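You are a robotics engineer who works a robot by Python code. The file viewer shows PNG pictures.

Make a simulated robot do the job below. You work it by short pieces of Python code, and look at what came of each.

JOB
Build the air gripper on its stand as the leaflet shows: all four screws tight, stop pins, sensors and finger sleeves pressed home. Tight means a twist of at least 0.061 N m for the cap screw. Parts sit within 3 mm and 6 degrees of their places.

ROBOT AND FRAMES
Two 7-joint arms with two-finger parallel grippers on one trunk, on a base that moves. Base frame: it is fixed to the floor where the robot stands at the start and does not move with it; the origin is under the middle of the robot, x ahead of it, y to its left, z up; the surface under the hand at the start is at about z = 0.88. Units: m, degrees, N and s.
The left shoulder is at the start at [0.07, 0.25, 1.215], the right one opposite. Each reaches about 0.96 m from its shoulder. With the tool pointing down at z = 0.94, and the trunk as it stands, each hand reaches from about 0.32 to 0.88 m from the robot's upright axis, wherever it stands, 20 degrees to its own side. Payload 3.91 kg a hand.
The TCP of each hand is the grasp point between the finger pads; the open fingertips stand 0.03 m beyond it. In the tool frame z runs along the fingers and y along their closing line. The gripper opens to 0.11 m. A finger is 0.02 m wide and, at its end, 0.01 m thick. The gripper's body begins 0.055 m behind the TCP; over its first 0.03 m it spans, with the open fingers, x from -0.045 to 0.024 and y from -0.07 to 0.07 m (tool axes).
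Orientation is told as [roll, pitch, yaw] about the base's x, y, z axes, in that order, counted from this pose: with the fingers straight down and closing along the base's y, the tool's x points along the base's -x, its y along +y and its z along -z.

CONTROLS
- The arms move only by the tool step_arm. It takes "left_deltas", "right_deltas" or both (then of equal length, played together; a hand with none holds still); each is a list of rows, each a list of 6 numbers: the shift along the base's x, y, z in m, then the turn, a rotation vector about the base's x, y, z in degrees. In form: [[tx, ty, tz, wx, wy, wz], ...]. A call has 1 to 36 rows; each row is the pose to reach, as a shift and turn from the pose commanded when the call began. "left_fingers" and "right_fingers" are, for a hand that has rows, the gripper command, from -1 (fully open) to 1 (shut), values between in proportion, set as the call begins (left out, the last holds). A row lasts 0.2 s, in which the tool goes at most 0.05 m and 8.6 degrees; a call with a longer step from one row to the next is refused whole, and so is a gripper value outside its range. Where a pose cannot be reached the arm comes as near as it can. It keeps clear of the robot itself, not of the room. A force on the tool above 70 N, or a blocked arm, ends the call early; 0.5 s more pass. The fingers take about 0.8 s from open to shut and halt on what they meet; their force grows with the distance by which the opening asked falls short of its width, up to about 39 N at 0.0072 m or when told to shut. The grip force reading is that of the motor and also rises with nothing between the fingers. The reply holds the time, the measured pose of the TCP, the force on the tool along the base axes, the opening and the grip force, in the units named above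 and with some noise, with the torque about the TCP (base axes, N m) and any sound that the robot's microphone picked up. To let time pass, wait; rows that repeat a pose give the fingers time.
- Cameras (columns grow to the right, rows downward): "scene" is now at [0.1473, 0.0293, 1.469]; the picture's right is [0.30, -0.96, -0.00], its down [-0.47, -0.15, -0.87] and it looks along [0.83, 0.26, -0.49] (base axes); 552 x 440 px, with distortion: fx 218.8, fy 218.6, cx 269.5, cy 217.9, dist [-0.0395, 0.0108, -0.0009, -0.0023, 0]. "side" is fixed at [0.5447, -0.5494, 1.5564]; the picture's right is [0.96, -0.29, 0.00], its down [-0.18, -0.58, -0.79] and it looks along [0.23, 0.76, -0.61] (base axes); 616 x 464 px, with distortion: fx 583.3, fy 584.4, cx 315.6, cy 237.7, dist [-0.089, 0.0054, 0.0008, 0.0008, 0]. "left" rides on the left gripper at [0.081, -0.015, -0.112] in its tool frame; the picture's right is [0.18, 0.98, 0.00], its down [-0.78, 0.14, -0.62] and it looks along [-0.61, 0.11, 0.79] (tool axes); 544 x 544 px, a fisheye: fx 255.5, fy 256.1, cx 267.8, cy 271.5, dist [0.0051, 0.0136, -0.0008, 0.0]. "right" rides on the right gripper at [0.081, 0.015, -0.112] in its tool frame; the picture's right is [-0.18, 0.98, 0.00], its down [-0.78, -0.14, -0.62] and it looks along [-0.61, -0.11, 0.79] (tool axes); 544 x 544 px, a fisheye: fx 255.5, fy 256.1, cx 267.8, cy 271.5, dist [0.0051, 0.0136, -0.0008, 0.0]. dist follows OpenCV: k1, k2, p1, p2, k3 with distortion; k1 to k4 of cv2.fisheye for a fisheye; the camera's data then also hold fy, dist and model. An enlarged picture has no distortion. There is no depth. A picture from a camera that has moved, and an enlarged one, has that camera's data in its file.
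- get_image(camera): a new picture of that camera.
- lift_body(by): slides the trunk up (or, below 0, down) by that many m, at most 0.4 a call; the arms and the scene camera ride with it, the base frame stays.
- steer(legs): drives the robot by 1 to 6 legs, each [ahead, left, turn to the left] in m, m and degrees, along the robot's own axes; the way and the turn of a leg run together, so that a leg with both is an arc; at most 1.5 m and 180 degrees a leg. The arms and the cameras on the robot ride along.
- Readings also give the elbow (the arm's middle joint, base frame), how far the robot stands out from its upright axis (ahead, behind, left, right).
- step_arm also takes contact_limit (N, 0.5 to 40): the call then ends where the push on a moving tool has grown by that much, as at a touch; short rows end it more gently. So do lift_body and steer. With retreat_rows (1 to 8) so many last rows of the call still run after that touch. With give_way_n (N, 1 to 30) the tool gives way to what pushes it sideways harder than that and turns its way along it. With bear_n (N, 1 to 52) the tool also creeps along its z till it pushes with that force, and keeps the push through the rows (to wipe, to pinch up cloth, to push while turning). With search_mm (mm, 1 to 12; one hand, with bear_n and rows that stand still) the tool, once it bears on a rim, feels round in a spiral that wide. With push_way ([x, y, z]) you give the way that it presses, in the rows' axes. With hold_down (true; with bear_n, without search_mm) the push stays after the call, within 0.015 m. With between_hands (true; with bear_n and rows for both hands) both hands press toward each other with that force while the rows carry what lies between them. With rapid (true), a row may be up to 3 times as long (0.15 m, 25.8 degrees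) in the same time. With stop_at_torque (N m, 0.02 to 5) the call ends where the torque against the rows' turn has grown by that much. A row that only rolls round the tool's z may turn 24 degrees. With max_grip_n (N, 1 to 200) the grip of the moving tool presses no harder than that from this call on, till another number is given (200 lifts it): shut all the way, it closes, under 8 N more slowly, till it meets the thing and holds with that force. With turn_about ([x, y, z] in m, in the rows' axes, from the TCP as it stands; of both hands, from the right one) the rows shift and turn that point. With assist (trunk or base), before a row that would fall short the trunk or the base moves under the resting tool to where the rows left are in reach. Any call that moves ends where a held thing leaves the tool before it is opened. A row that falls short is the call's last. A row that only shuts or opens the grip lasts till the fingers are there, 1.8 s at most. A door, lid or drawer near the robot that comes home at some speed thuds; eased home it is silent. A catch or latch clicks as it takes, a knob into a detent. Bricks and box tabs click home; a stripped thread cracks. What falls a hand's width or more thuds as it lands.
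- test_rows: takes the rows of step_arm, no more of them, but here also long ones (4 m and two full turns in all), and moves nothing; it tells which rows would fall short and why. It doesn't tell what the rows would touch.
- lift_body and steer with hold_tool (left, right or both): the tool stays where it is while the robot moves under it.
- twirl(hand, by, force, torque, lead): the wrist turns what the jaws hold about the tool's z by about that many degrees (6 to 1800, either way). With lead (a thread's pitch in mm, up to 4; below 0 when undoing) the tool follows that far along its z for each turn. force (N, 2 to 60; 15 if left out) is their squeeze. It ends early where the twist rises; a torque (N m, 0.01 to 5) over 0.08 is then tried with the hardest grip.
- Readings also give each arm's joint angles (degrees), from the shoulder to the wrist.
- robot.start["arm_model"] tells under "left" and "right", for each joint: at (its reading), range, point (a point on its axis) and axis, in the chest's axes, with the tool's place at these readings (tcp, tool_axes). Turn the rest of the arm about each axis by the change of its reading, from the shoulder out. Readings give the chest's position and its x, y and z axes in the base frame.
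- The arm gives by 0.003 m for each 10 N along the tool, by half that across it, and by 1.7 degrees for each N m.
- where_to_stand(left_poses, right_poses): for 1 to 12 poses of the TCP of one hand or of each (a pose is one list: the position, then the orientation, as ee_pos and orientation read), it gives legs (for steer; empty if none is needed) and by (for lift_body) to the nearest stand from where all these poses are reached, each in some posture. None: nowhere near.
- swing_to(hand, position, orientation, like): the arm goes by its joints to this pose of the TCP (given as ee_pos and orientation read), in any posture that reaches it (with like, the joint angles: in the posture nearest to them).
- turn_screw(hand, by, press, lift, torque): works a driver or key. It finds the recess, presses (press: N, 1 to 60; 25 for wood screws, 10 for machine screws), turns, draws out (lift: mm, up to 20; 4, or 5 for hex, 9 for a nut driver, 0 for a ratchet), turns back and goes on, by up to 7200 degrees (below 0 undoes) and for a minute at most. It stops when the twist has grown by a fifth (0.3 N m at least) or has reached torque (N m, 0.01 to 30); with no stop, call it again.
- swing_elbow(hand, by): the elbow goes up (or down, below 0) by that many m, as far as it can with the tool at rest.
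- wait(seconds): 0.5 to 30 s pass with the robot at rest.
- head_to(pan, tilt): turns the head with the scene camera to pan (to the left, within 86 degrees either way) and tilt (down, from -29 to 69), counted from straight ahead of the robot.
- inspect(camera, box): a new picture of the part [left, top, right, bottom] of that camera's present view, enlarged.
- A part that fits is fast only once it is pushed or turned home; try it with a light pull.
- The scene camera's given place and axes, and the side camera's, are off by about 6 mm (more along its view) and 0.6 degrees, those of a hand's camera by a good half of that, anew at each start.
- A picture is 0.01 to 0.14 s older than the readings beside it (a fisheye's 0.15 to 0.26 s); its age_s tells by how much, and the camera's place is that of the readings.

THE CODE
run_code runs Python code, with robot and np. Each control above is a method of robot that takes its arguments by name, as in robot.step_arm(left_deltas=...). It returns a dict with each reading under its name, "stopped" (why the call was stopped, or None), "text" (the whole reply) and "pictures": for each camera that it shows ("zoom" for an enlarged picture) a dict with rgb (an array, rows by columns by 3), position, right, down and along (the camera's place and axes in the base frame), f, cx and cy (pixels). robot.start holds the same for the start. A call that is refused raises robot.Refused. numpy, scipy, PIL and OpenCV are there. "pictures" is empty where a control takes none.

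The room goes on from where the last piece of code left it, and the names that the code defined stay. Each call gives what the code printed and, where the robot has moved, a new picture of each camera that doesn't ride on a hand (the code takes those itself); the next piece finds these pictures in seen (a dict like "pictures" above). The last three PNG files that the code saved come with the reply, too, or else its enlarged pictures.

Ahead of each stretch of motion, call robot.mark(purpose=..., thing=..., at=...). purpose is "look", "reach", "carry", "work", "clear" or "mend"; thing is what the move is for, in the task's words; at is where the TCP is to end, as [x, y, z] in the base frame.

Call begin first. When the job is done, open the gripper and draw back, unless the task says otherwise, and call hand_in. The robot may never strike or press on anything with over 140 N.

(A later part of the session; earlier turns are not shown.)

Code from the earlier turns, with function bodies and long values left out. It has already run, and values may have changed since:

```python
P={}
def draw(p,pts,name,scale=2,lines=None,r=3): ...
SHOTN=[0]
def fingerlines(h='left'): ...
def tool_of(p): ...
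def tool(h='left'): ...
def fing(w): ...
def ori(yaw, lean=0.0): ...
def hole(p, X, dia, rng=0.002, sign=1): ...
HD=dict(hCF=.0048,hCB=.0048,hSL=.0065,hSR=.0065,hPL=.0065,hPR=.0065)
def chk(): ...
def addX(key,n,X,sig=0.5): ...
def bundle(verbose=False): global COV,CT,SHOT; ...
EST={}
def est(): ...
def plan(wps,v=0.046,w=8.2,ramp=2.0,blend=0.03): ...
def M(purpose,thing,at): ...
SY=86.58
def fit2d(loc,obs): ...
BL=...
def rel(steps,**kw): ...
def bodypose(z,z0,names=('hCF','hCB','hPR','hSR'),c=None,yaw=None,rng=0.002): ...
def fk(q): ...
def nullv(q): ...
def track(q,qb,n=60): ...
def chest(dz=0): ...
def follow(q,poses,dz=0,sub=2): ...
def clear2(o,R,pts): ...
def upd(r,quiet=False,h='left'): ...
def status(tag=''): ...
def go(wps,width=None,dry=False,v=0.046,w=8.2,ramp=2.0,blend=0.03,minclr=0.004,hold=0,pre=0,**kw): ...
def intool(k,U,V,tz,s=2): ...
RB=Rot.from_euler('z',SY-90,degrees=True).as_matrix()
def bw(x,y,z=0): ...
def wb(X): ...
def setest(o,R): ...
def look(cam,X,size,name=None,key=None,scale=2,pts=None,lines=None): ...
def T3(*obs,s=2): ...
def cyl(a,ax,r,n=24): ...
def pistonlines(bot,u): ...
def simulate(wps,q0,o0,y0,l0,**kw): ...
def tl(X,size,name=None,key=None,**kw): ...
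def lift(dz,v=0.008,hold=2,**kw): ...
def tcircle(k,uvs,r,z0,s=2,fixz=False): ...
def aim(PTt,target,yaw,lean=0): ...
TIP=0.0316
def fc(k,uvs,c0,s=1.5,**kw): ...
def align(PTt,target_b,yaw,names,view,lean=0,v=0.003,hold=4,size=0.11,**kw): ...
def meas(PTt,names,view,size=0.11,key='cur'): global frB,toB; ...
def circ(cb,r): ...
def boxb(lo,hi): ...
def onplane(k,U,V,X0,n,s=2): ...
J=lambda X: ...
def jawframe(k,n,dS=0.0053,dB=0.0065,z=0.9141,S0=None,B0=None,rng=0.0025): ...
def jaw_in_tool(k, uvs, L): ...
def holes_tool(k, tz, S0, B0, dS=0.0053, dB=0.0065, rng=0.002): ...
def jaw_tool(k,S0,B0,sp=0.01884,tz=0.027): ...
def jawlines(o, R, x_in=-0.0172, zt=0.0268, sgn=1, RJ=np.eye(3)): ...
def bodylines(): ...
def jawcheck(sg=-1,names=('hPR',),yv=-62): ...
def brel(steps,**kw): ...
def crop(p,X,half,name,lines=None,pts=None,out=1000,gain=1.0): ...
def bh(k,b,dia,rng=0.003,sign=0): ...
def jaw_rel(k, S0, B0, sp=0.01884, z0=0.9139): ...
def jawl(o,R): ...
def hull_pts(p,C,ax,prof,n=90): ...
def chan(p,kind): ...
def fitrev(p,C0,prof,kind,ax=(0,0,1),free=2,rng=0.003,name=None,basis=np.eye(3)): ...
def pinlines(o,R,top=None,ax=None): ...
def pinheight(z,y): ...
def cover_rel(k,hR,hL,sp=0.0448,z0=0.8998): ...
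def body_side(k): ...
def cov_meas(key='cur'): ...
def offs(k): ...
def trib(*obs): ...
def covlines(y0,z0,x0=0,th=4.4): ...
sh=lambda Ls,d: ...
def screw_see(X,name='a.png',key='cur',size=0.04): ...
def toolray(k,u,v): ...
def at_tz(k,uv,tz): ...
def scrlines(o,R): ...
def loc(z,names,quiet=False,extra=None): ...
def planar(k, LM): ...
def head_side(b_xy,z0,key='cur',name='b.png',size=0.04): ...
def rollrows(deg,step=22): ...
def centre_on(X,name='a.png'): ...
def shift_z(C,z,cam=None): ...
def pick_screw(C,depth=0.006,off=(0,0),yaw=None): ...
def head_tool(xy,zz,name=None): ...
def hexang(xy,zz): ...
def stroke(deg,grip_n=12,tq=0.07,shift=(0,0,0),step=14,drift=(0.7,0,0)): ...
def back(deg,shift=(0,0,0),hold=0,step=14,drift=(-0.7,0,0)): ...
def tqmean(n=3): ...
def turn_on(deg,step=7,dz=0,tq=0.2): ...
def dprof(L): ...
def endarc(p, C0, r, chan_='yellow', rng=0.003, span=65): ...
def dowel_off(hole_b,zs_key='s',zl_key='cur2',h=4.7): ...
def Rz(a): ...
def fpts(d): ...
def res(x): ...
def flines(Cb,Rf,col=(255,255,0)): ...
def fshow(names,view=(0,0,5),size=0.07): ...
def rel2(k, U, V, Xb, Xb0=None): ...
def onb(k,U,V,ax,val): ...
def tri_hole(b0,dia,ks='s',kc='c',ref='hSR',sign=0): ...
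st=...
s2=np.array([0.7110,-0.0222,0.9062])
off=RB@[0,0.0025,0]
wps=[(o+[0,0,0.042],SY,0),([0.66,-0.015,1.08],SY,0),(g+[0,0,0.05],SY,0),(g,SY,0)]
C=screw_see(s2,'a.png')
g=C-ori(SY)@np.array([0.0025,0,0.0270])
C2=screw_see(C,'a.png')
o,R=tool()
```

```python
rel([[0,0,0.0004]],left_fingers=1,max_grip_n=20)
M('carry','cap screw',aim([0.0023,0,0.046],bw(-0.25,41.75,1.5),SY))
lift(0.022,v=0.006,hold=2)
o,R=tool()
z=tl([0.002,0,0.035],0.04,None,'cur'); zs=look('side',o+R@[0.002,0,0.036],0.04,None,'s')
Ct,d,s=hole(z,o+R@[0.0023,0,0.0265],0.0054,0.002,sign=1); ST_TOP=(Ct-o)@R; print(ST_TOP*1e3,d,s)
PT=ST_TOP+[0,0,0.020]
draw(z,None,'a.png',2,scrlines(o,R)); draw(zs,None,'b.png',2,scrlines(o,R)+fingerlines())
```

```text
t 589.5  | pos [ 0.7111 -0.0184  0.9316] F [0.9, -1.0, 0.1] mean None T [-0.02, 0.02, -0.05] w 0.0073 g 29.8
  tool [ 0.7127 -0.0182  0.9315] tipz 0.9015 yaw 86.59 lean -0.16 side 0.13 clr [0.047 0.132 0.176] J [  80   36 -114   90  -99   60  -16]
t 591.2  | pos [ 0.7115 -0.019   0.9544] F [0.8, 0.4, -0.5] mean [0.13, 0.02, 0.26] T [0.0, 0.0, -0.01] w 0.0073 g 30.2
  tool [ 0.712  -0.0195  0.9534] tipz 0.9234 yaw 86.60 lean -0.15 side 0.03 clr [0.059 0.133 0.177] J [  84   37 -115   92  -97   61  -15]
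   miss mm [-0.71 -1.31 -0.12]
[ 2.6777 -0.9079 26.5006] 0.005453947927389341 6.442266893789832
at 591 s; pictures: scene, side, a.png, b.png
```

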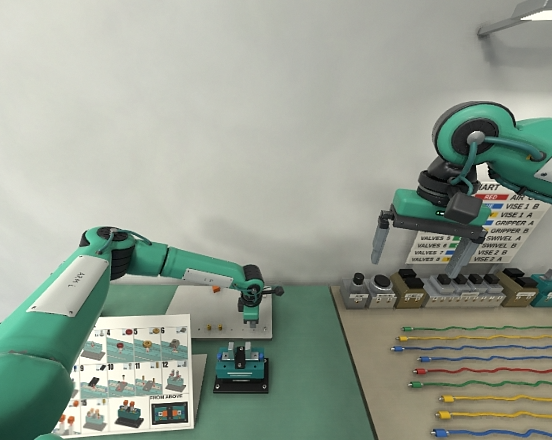

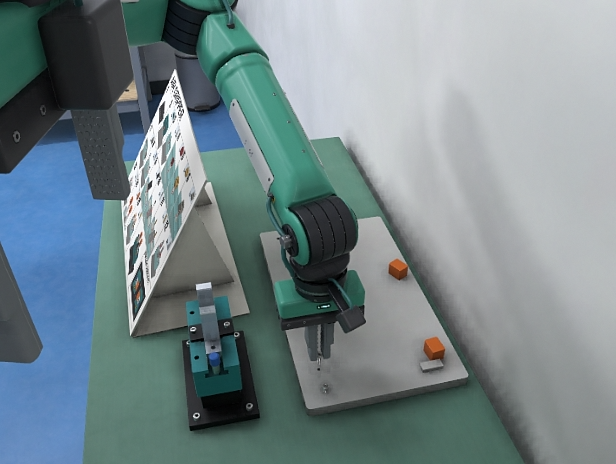

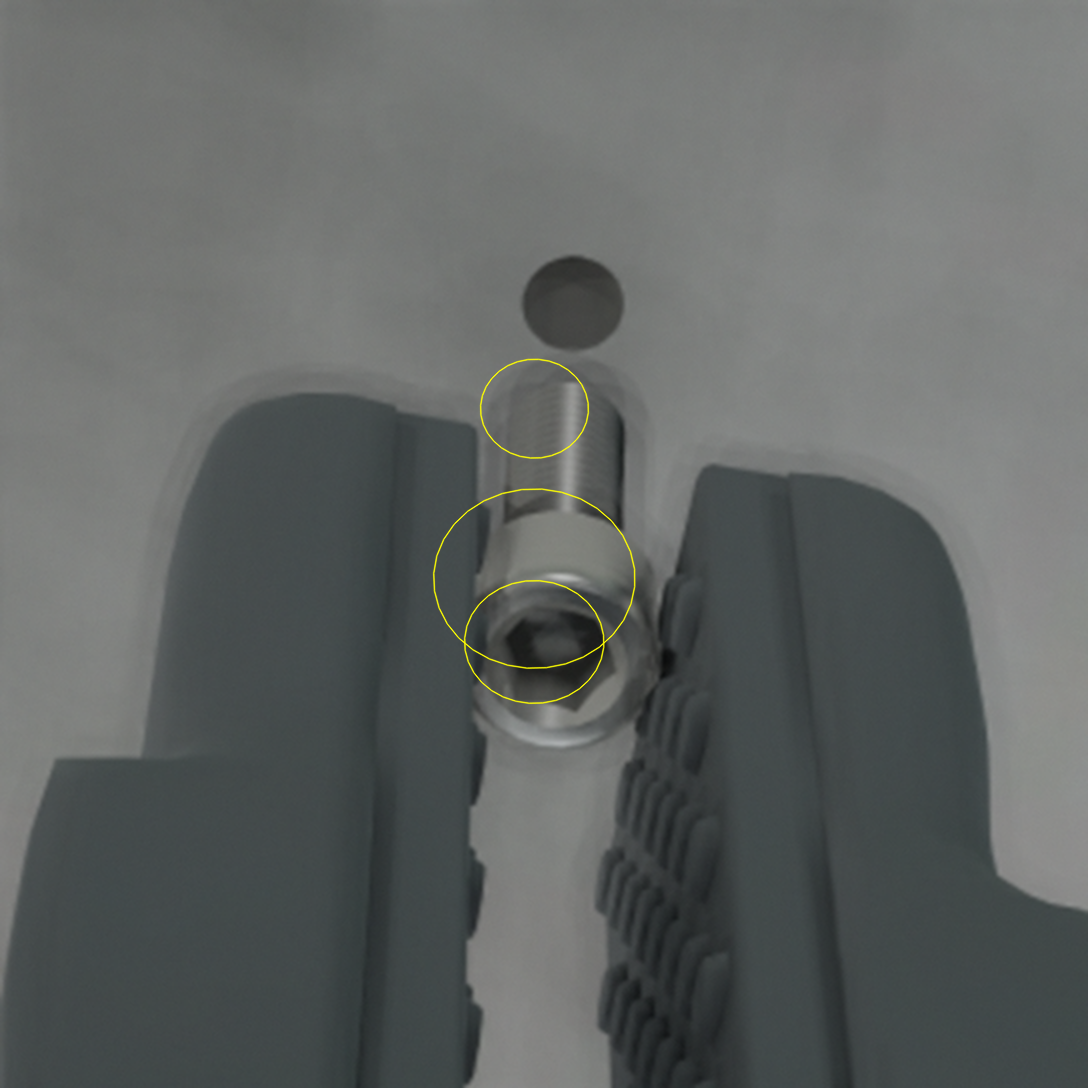

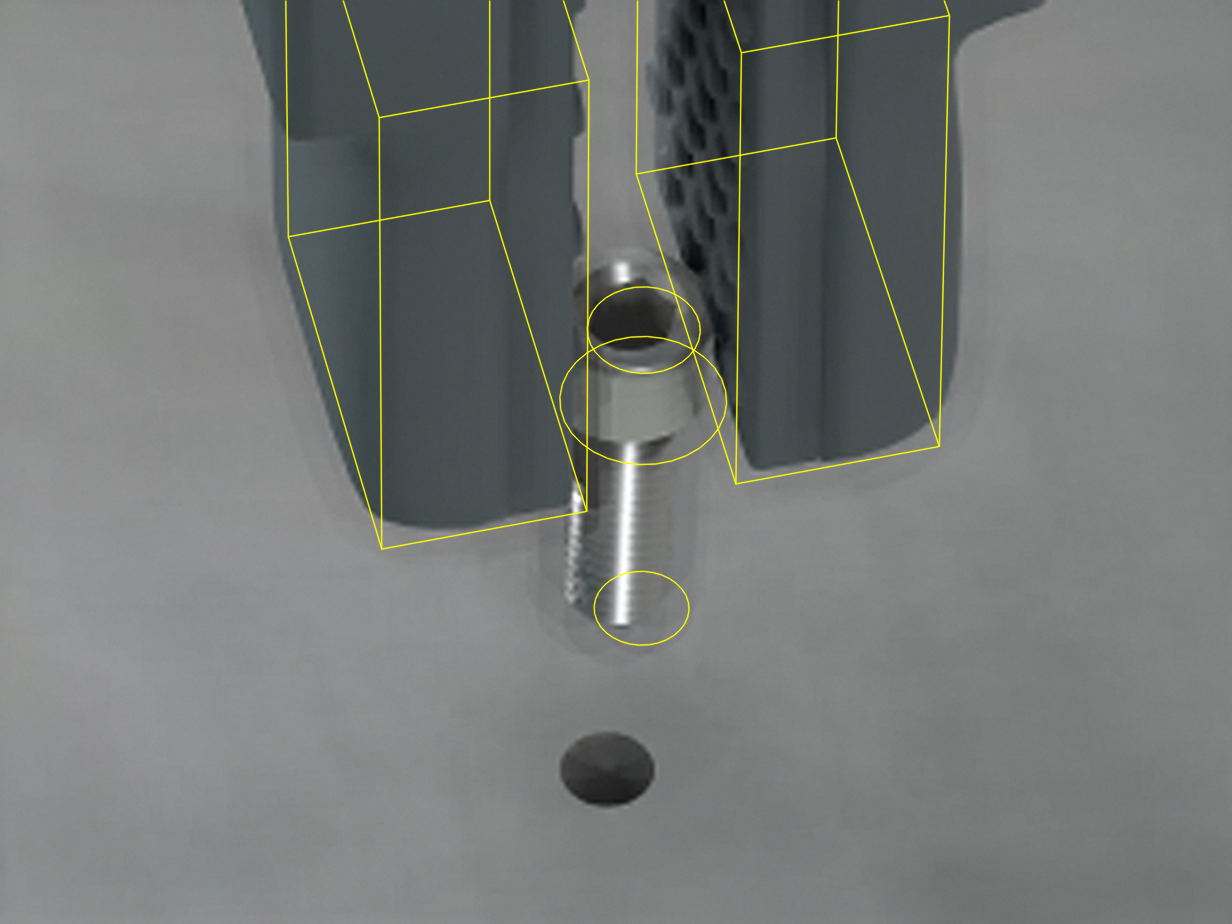

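```python
ST_TOP=np.array(at_tz('cur',(560,668),0.0263)); PT=np.array(at_tz('cur',(564,431),0.0463)); print(ST_TOP,PT)
```

```text
[-0.0266  0.0307  0.0263] [-0.0147  0.0301  0.0463]
at 591 s; pictures: none, as the robot has not moved
```

```python
def in_tool(k,U,V,tz):
    o,R=tool_of(P[k]); return (onplane(k,U,V,o+R[:,2]*tz,R[:,2])-o)@R
ST_TOP=in_tool('cur',560,668,0.0263); PT=in_tool('cur',564,431,0.0463); print(ST_TOP*1e3,PT*1e3)
assert abs(PT[0]-0.002)<0.002 and abs(PT[1])<0.001
o,R=tool()
tg=aim(PT,bw(-0.25,42.2,16.5),SY)
wps=[(o+[0,0.005,0.05],SY,0),([0.67,0.05,1.065],SY,0),(tg+[0.012,0.002,0.028],SY,0),(tg+[0,0.001,0.012],SY,0),(tg,SY,0)]
go(wps,dry=True,v=0.022,ramp=3,blend=[0.03,0.05,0.015,0.008])
rows,poses,q_=plan(wps,0.022,8.2,3,[0.03,0.05,0.015,0.008]); print(np.array([wb(p+Rr@PT) for p,Rr in poses]).round(1))
```

```text
[ 1.8508  0.2798 26.3   ] [ 1.9788  0.5237 46.3   ]
rows 15 min clr arm/hand/wall [0.061 0.028 0.177] reach 0.563 joint margin [ 74.  60.  29.  17.  59.  44. 157.]
every row is in reach
[[144.  -27.9 -68.8]
 [143.9 -26.8 -58.2]
 [143.6 -24.7 -40.6]
 [139.3 -17.6 -21.2]
 [131.1  -6.1  -5.4]
 [121.3   7.2   7.9]
 [110.   19.9  20.5]
 [ 95.   30.6  31.1]
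 [ 76.7  38.1  38.4]
 [ 56.1  41.7  41.8]
 [ 35.   43.3  43.1]
 [ 13.9  44.4  42.3]
 [  1.6  43.4  30.3]
 [ -0.3  42.5  20. ]
 [ -0.2  42.2  16.5]]
at 591 s; pictures: scene, side
```

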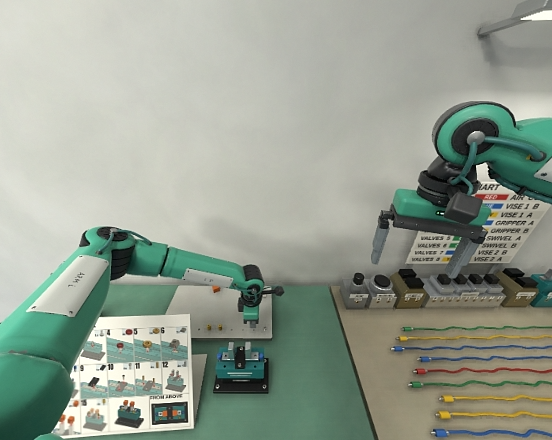

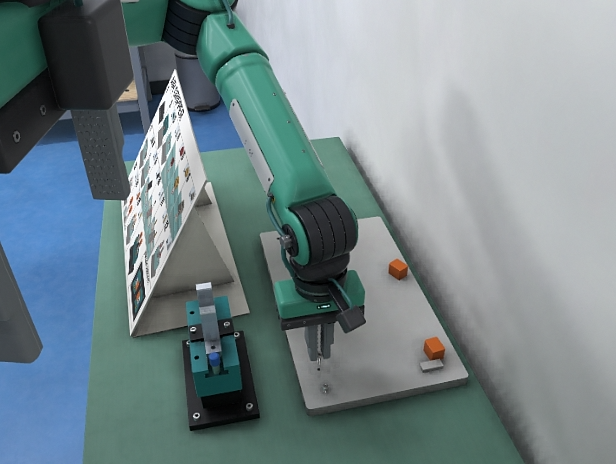

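```python
wps=[(o+[0,0.005,0.055],SY,0),([0.67,0.05,1.078],SY,0),(tg+[0.004,0.002,0.038],SY,0),(tg+[0,0.001,0.014],SY,0),(tg,SY,0)]
go(wps,v=0.02,ramp=3,blend=[0.03,0.05,0.018,0.008],hold=4)
b=meas(PT,['hSR','hSL','sF','sB','fRs'],(0,0,5),0.15)
draw(P['cur'],None,'a.png')
o,R=est()
look('side',bw(0,42,35),0.09,'b.png','s',lines=fingerlines())
look('scene',bw(0,42,20),0.07,'c.png','c')
```

```text
t 595.5  | pos [0.5717 0.0601 1.0436] F [-0.5, -0.8, -0.3] mean [-0.44, 0.01, -0.28] T [0.02, 0.01, 0.0] w 0.0073 g 29.5
  tool [0.5722 0.0607 1.043 ] tipz 1.0130 yaw 86.55 lean -0.15 side 0.06 clr [0.063 0.027 0.322] J [  92   55 -117  127 -105   69    1]
   miss mm [0.05 1.45 0.84]
loc: n 5 seen off [ 0.01 -0.3   0.88 -0.04] res 0.12 | tips in body [ 0.14 45.84 31.16] yaw 86.59 lean -0.15
   PART at [-0.39 43.83 16.46]
at 596 s; pictures: scene, side, a.png, b.png, c.png
```

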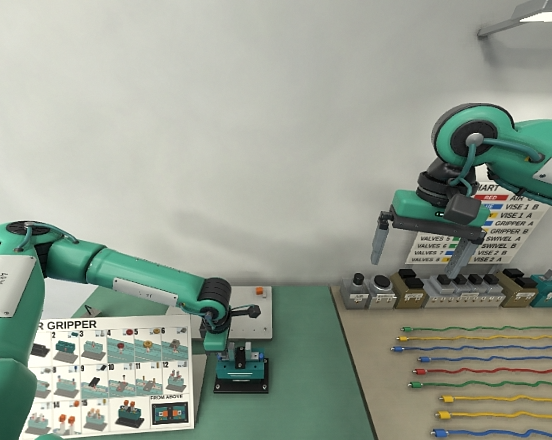

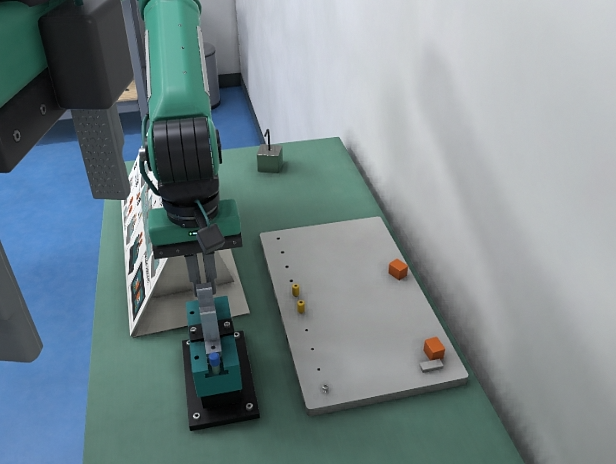

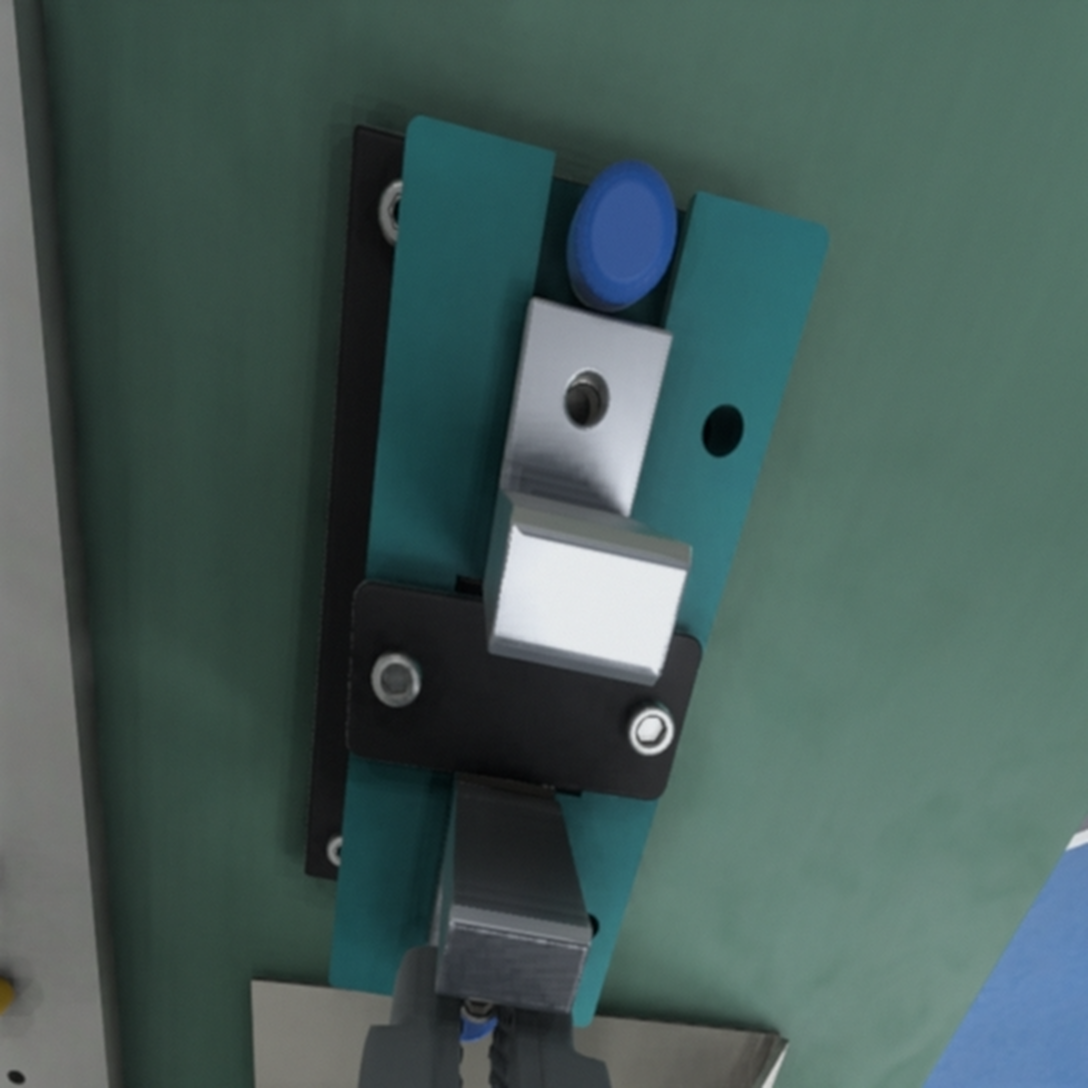

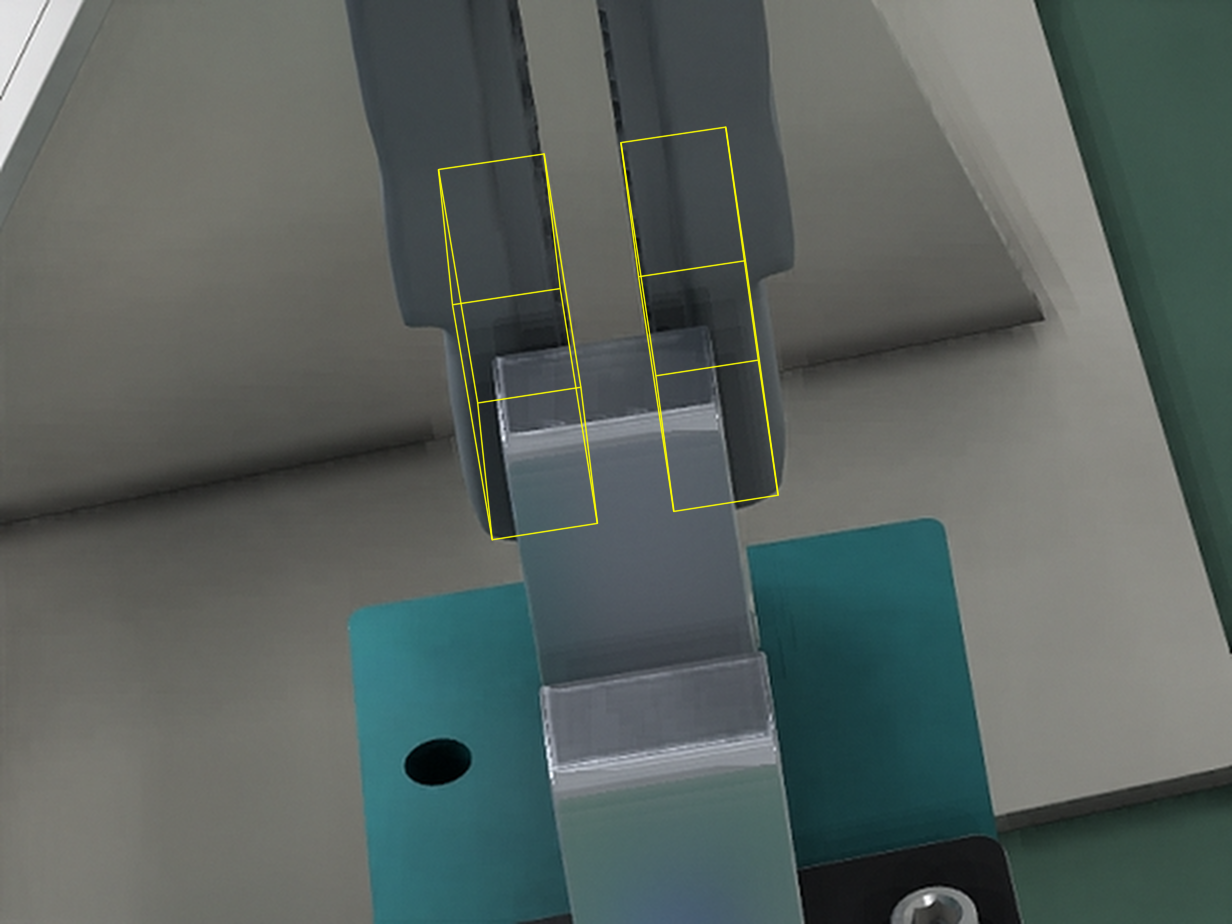

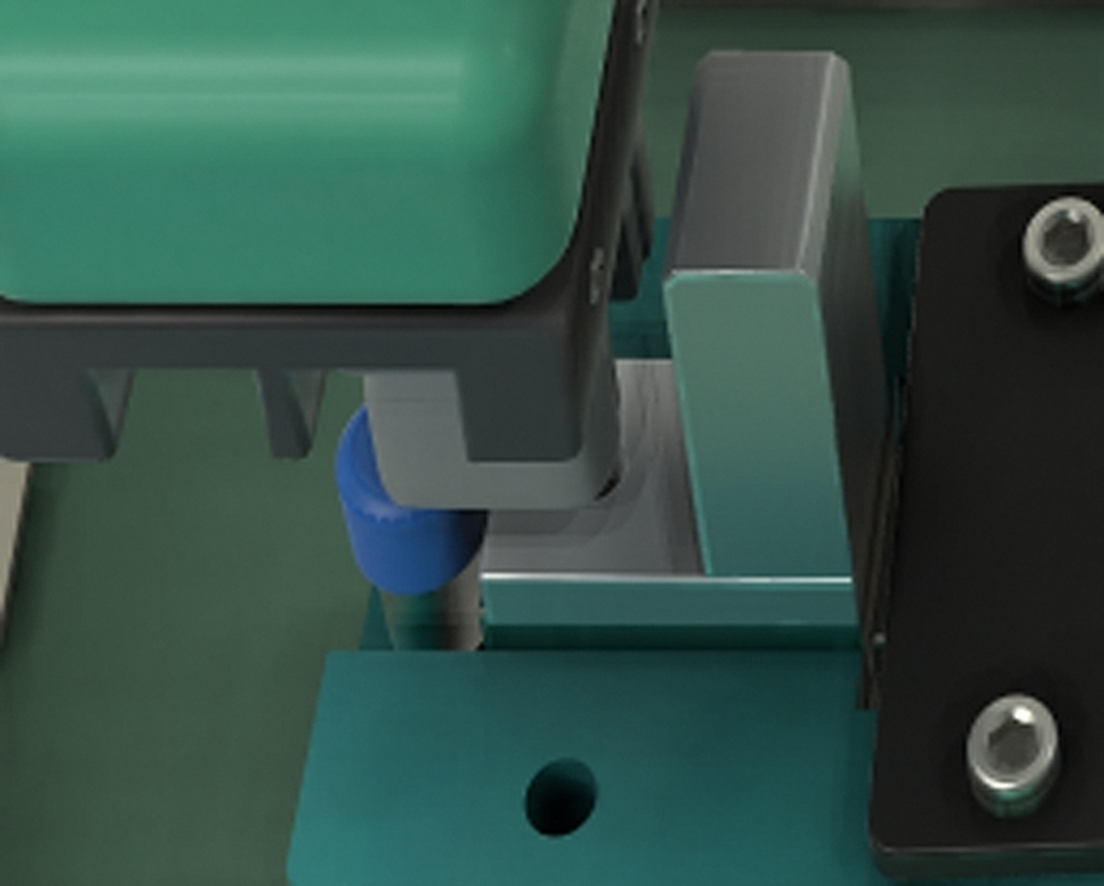

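```python
brel([[0.2,-1.0,-0.5],[0.4,-1.9,-1.5],[0.4,-2.0,-2.6]]+[[0.4,-2.0,-2.9]]*3,contact_limit=3)
b=meas(PT,['hSR','hSL','sF','sB','fRs'],(0,0,5),0.15)
look('scene',bw(0,42,20),0.07,'c.png','c')
z=look('left',bw(0.5,-41,10),0.03,'a.png','l_rhole')
```

```text
t 596.9  | pos [0.5733 0.059  1.0394] F [-0.1, 0.2, 0.0] mean [0.31, 0.0, -0.19] T [-0.04, 0.0, 0.01] w 0.0073 g 30.1
  tool [0.5726 0.0588 1.0399] tipz 1.0099 yaw 86.65 lean -0.11 side 0.10 clr [0.061 0.029 0.321] J [  91   54 -117  126 -106   69    2]
  skip hSL 4.86 5.7
loc: n 4 seen off [-0.32 -0.9   0.76  0.1 ] res 0.09 | tips in body [ 1.01 44.65 28.13] yaw 86.55 lean -0.11
   PART at [ 0.46 42.65 13.43]
at 597 s; pictures: scene, side, c.png, a.png
```

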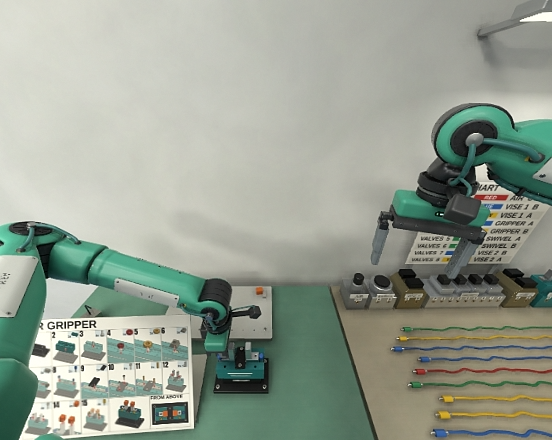

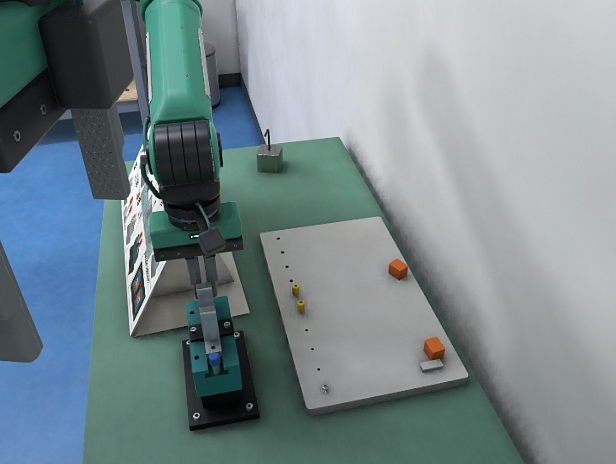

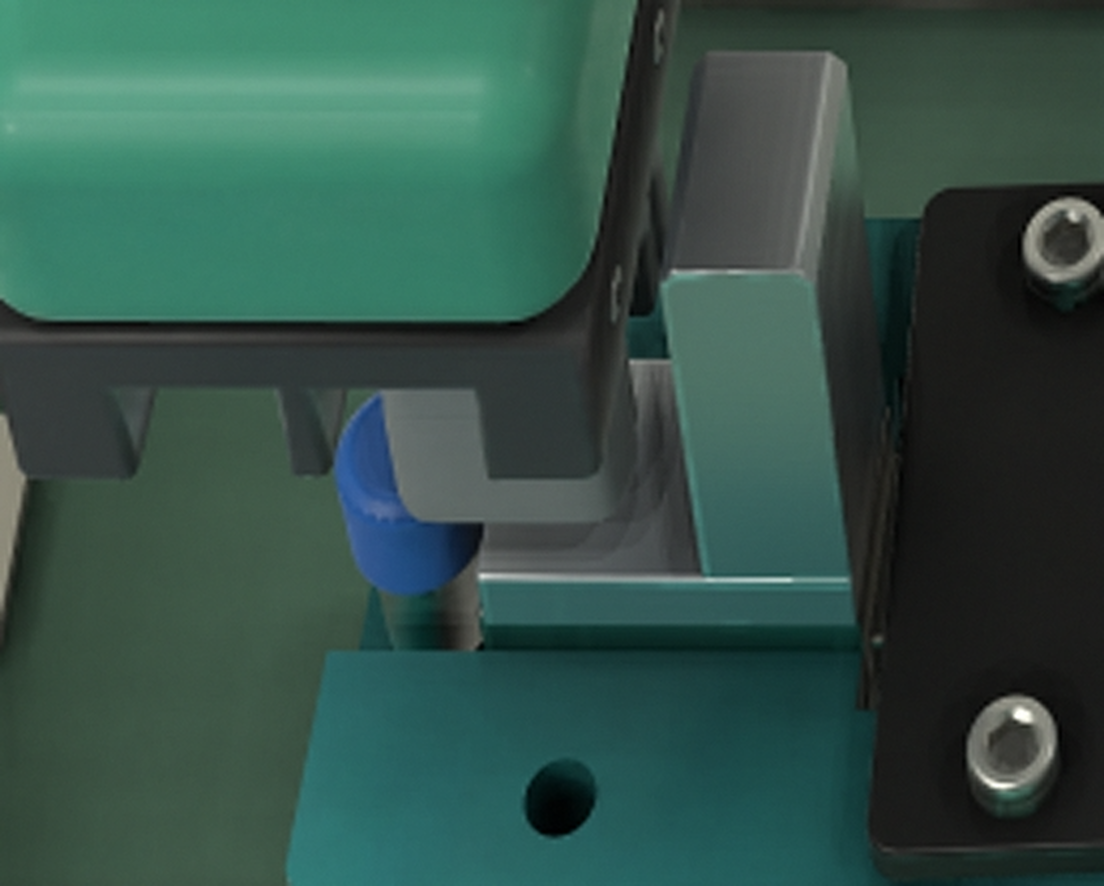

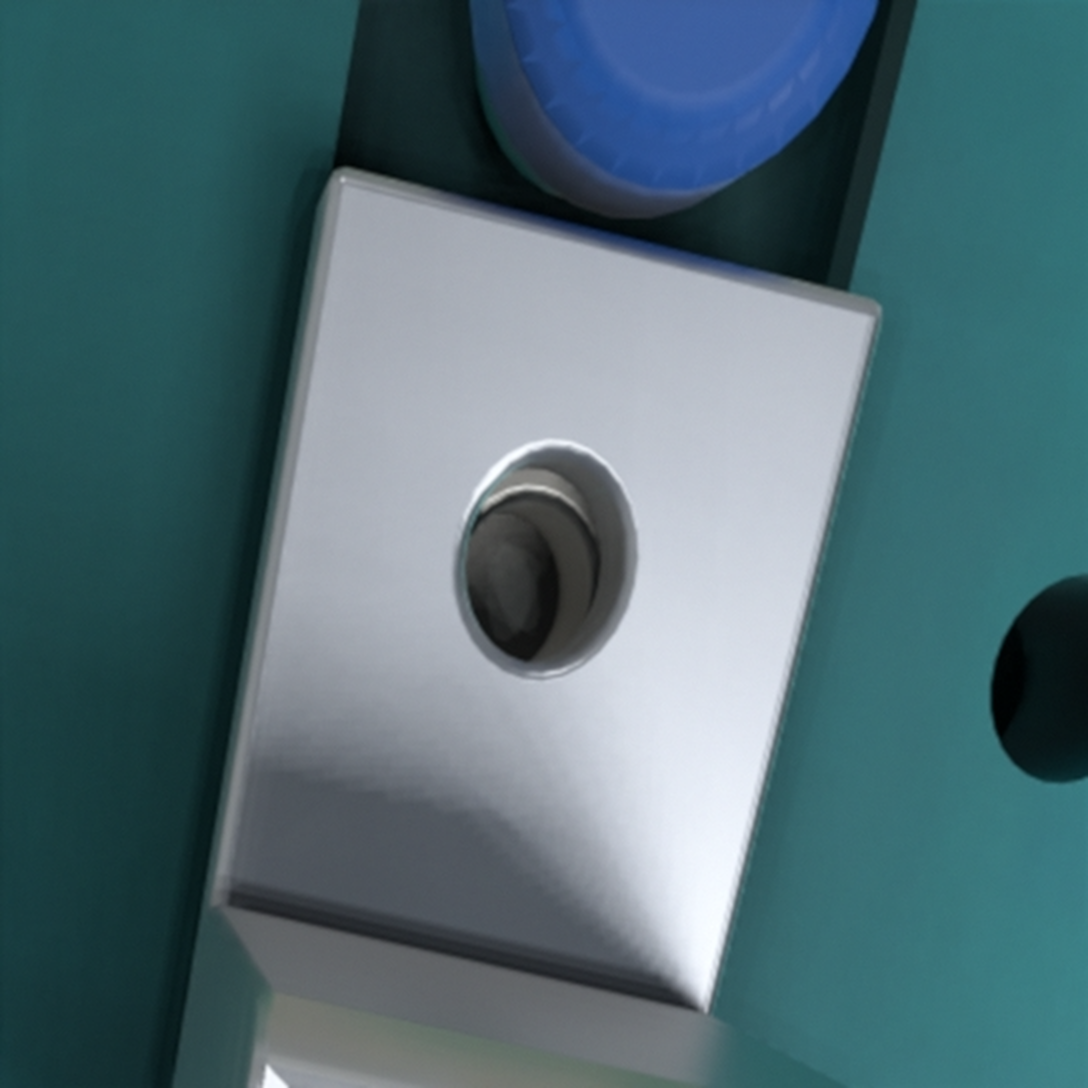

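```python
r=brel([[-0.3,-0.8,0],[-0.4,-0.9,-0.2]]+[[-0.4,-0.9,-d] for d in [0.8,1.5,2.3,3.3,4.6,6,7.2,8.2,9.0,9.8,10.6,11.4,12.0]],contact_limit=3)
b=meas(PT,['hSR','sF','sB','fRs'],(0,0,5),0.15)
look('scene',bw(0,42,20),0.07,'c.png','c')
tl([0,0,0.02],0.05,'a.png')
```

```text
t 600.4  | pos [0.5714 0.0591 1.0267] F [0.1, -0.1, -1.1] mean None T [-0.04, 0.02, -0.06] w 0.0073 g 29.9
  tool [0.5721 0.0567 1.0269] tipz 0.9969 yaw 86.55 lean -0.12 side 0.10 clr [0.051 0.03  0.321] J [  90   54 -118  125 -107   67    2]
loc: n 4 seen off [-0.2  -2.42 -1.51 -0.24] res 0.53 | tips in body [ 0.19 44.05 17.4 ] yaw 86.79 lean -0.12
   PART at [-0.35 42.04  2.71]
at 600 s; pictures: scene, side, c.png, a.png
```

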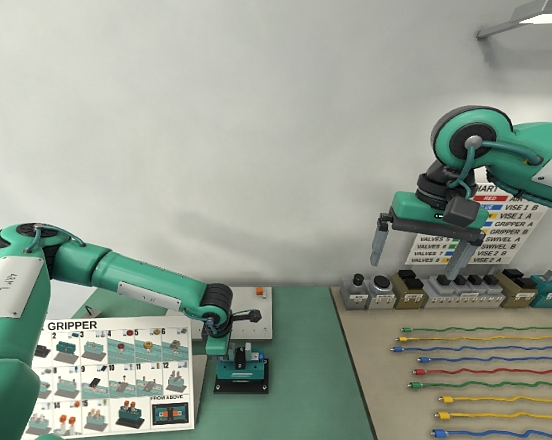

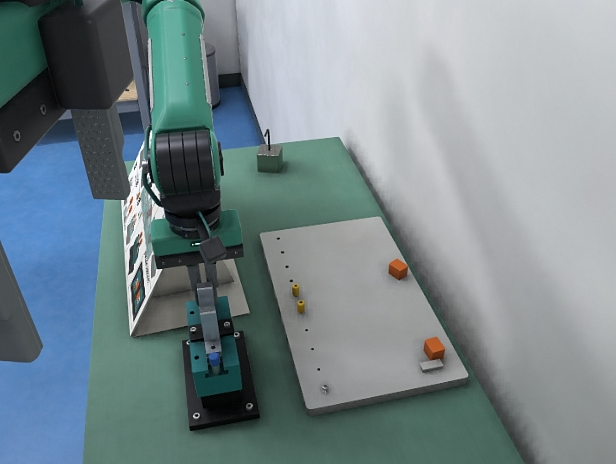

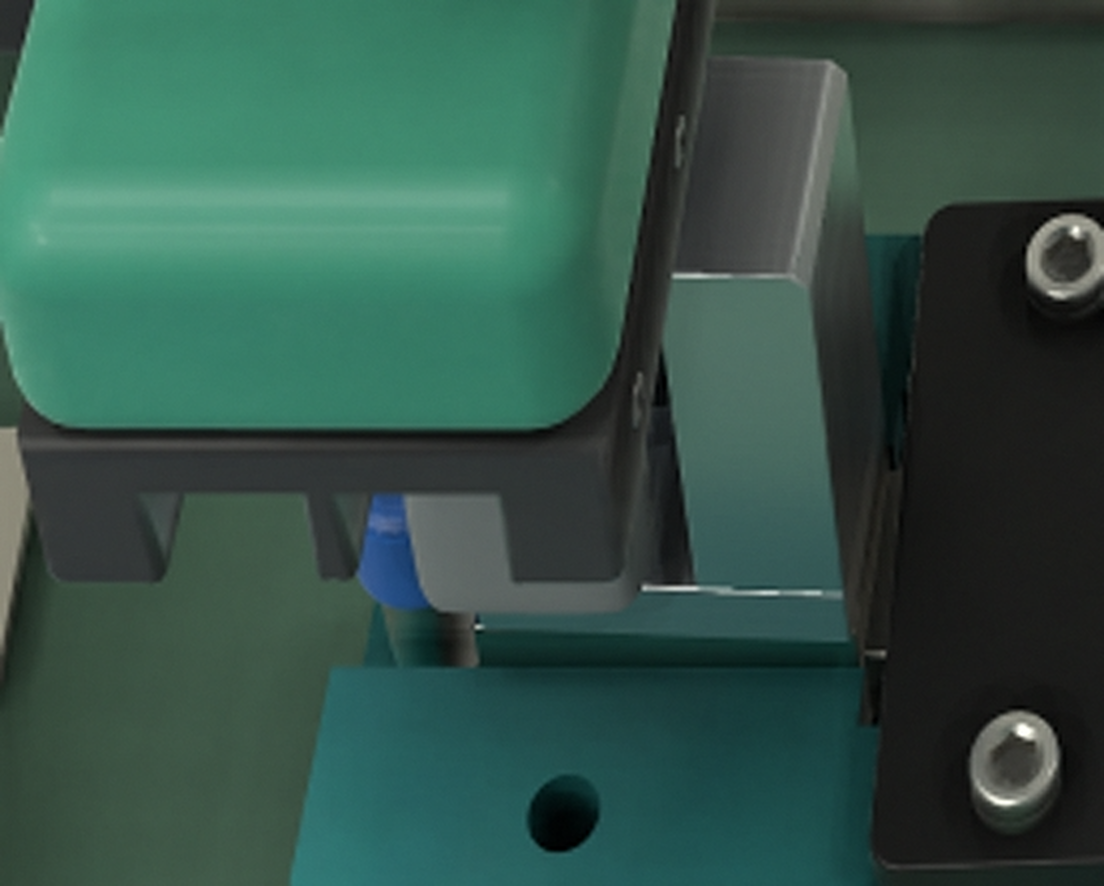

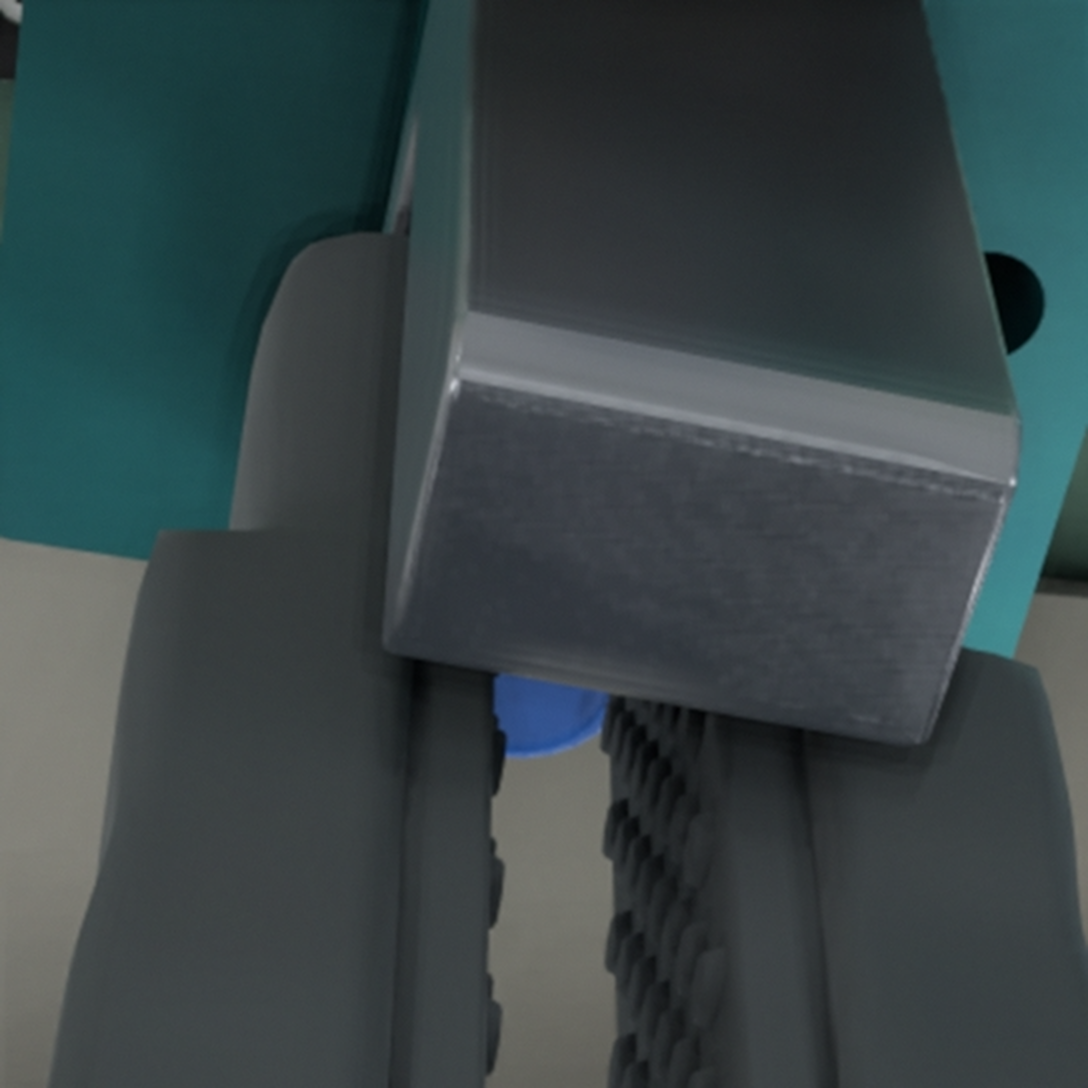

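```python
r=brel([[-0.1,-0.6,0],[-0.2,-1.2,-0.2],[-0.2,-1.5,-0.6],[-0.2,-1.5,-1.1],[-0.2,-1.5,-1.6],[-0.2,-1.5,-2.1],[-0.2,-1.5,-2.6]],contact_limit=3)
b=meas(PT,['hSR','sF','sB','fRs'],(0,0,5),0.15)
look('scene',bw(0,42,20),0.07,'c.png','c')
tl([0,0,0.02],0.05,'a.png')
```

```text
t 602.0 STOP stopped in row 6 (left hand): the force on the tool changed by as much as was asked; the commanded pose now li | pos [0.5722 0.0572 1.0281] F [-0.6, 0.2, -0.8] mean None T [-0.02, -0.01, 0.0] w 0.0073 g 29.8
  tool [0.5718 0.0556 1.0277] tipz 0.9977 yaw 86.51 lean -0.13 side 0.10 clr [0.053 0.032 0.322] J [  90   53 -118  125 -107   67    2]
loc: n 4 seen off [-0.55 -1.69  0.38 -0.04] res 0.10 | tips in body [ 0.46 42.2  16.29] yaw 86.55 lean -0.13
   PART at [-0.09 40.18  1.59]
at 602 s; pictures: scene, side, c.png, a.png
```

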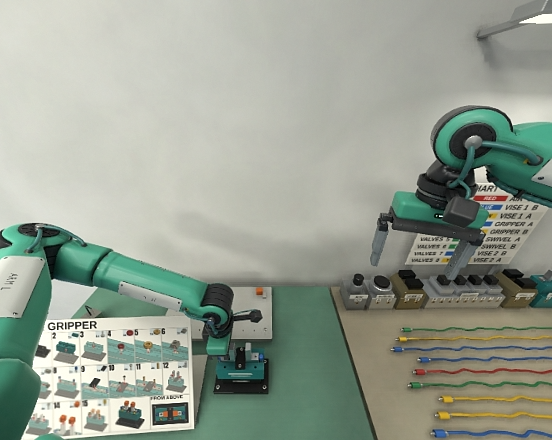

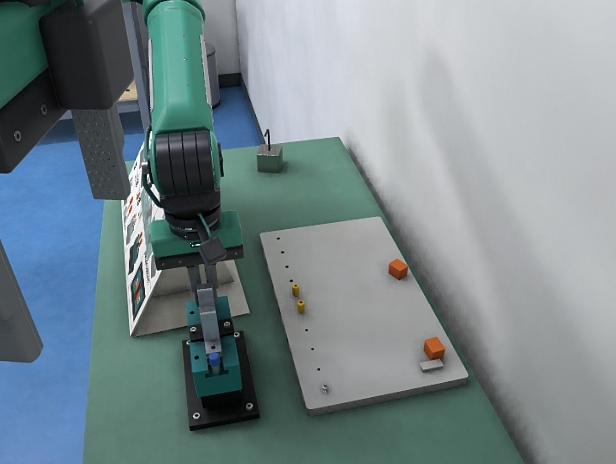

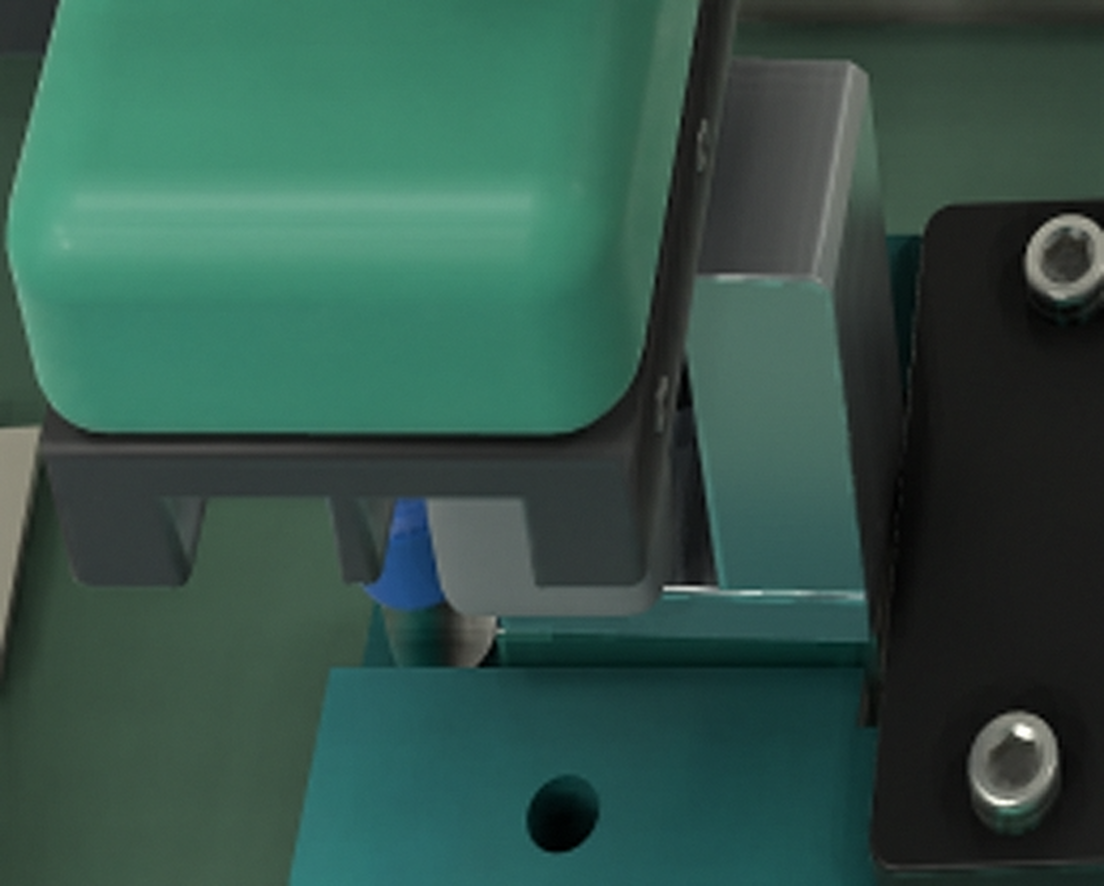

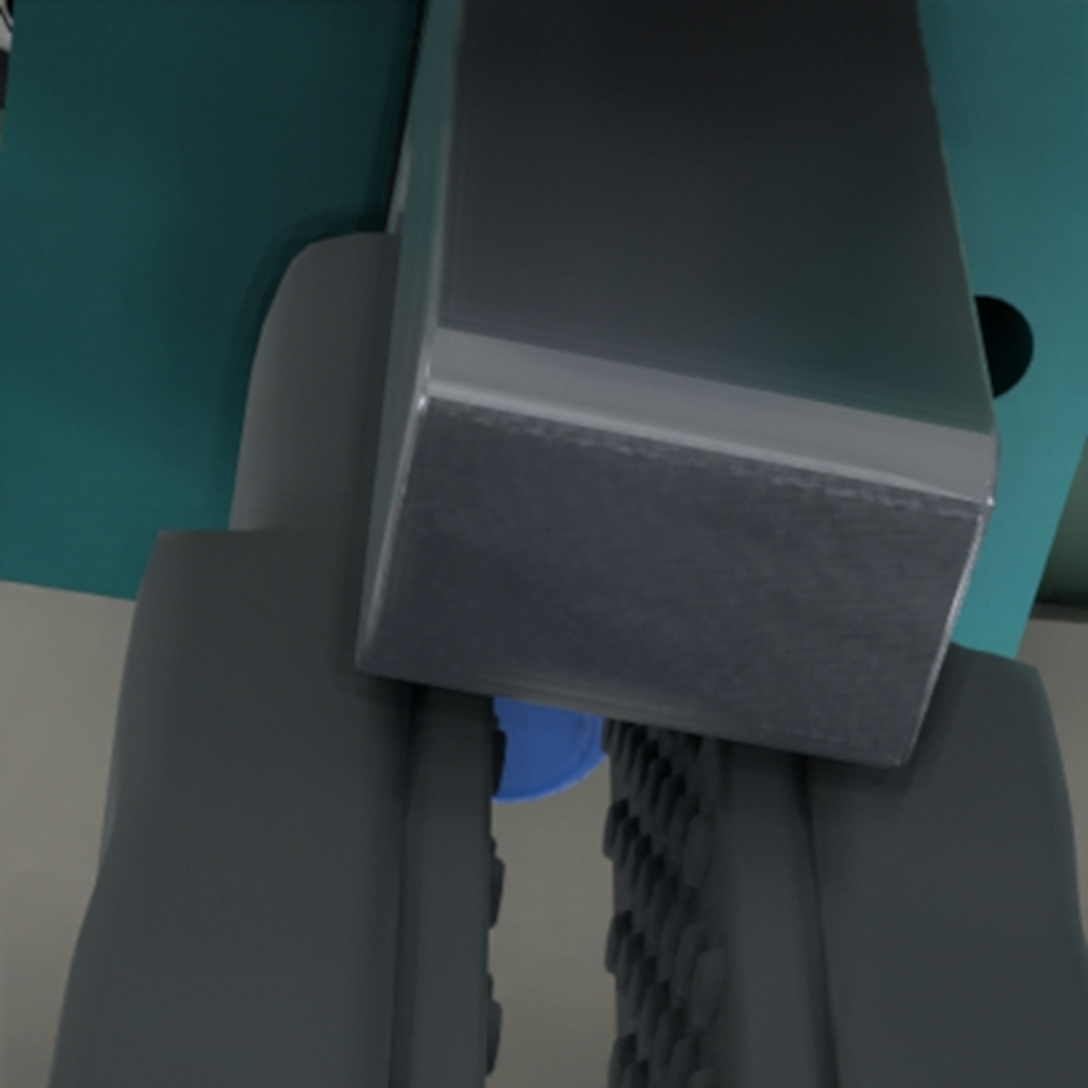

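```python
o,R=est()
s1=np.array([0.7090,-0.0616,0.9062]); off=RB@[0,-0.0025,0]
g=s1+off+[0,0,TIP+0.006]
M('clear','cap screw',o+[0,0,0.055]); M('reach','cap screw',g)
wps=[(o+[0,0.001,0.02],SY,0),(o+[0.002,0.002,0.064],SY,0),([0.66,0.0,1.085],SY,0),(g+[0,0,0.05],SY,0),(g,SY,0)]
go(wps,width=0.016,pre=2,v=0.026,ramp=3,blend=[0.005,0.012,0.05,0.03],hold=4,max_grip_n=200)
C=screw_see(s1,'a.png'); o,R=tool(); print('in tool',(C-o)@R*1e3)
look('side',bw(0,-10,15),0.12,None,'s')
look('scene',bw(0,0,15),0.14,'c.png','c')
Xh=tri_hole((0.8,-41,12.7),0.006)
print('left head',bh('c',(0.8,39.7,20.8),0.0055),bh('c',BL['hSL']*1e3,0.0065))
look('scene',bw(0,38,15),0.04,'b.png','c2')
```

```text
t 606.5  | pos [ 0.7074 -0.065   0.9444] F [-0.2, 0.5, 0.0] mean [-0.15, -0.14, 0.16] T [-0.01, 0.0, 0.0] w 0.0163 g 0.0
  tool [ 0.7084 -0.0661  0.9428] tipz 0.9128 yaw 86.48 lean 0.44 side -0.29 clr [0.062 0.173 0.178] J [  80   31 -113   87  -98   62  -13]
   miss mm [-0.48 -2.01 -1.03]
screw [ 0.7091 -0.0623  0.9062] d 5.50 s 12.2 top - tips [ 0.55  3.53 -4.97]
in tool [-3.5162 -0.3054 36.6006]
    s ref off [-0.01 -0.32  0.  ] 15.9 d 6.19 s 11.2
    c ref off [ 0.63 -1.18  0.  ] 11.8 d 6.04 s 10.4
   hole at [  0.54 -41.12  12.84] miss 0.00
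left head (array([-0.01, 39.53, 20.8 ]), np.float64(5.38), np.float64(8.0)) (array([-21.68,  40.9 ,   0.  ]), np.float64(6.5), np.float64(9.4))
at 607 s; pictures: scene, side, a.png, c.png, b.png
```

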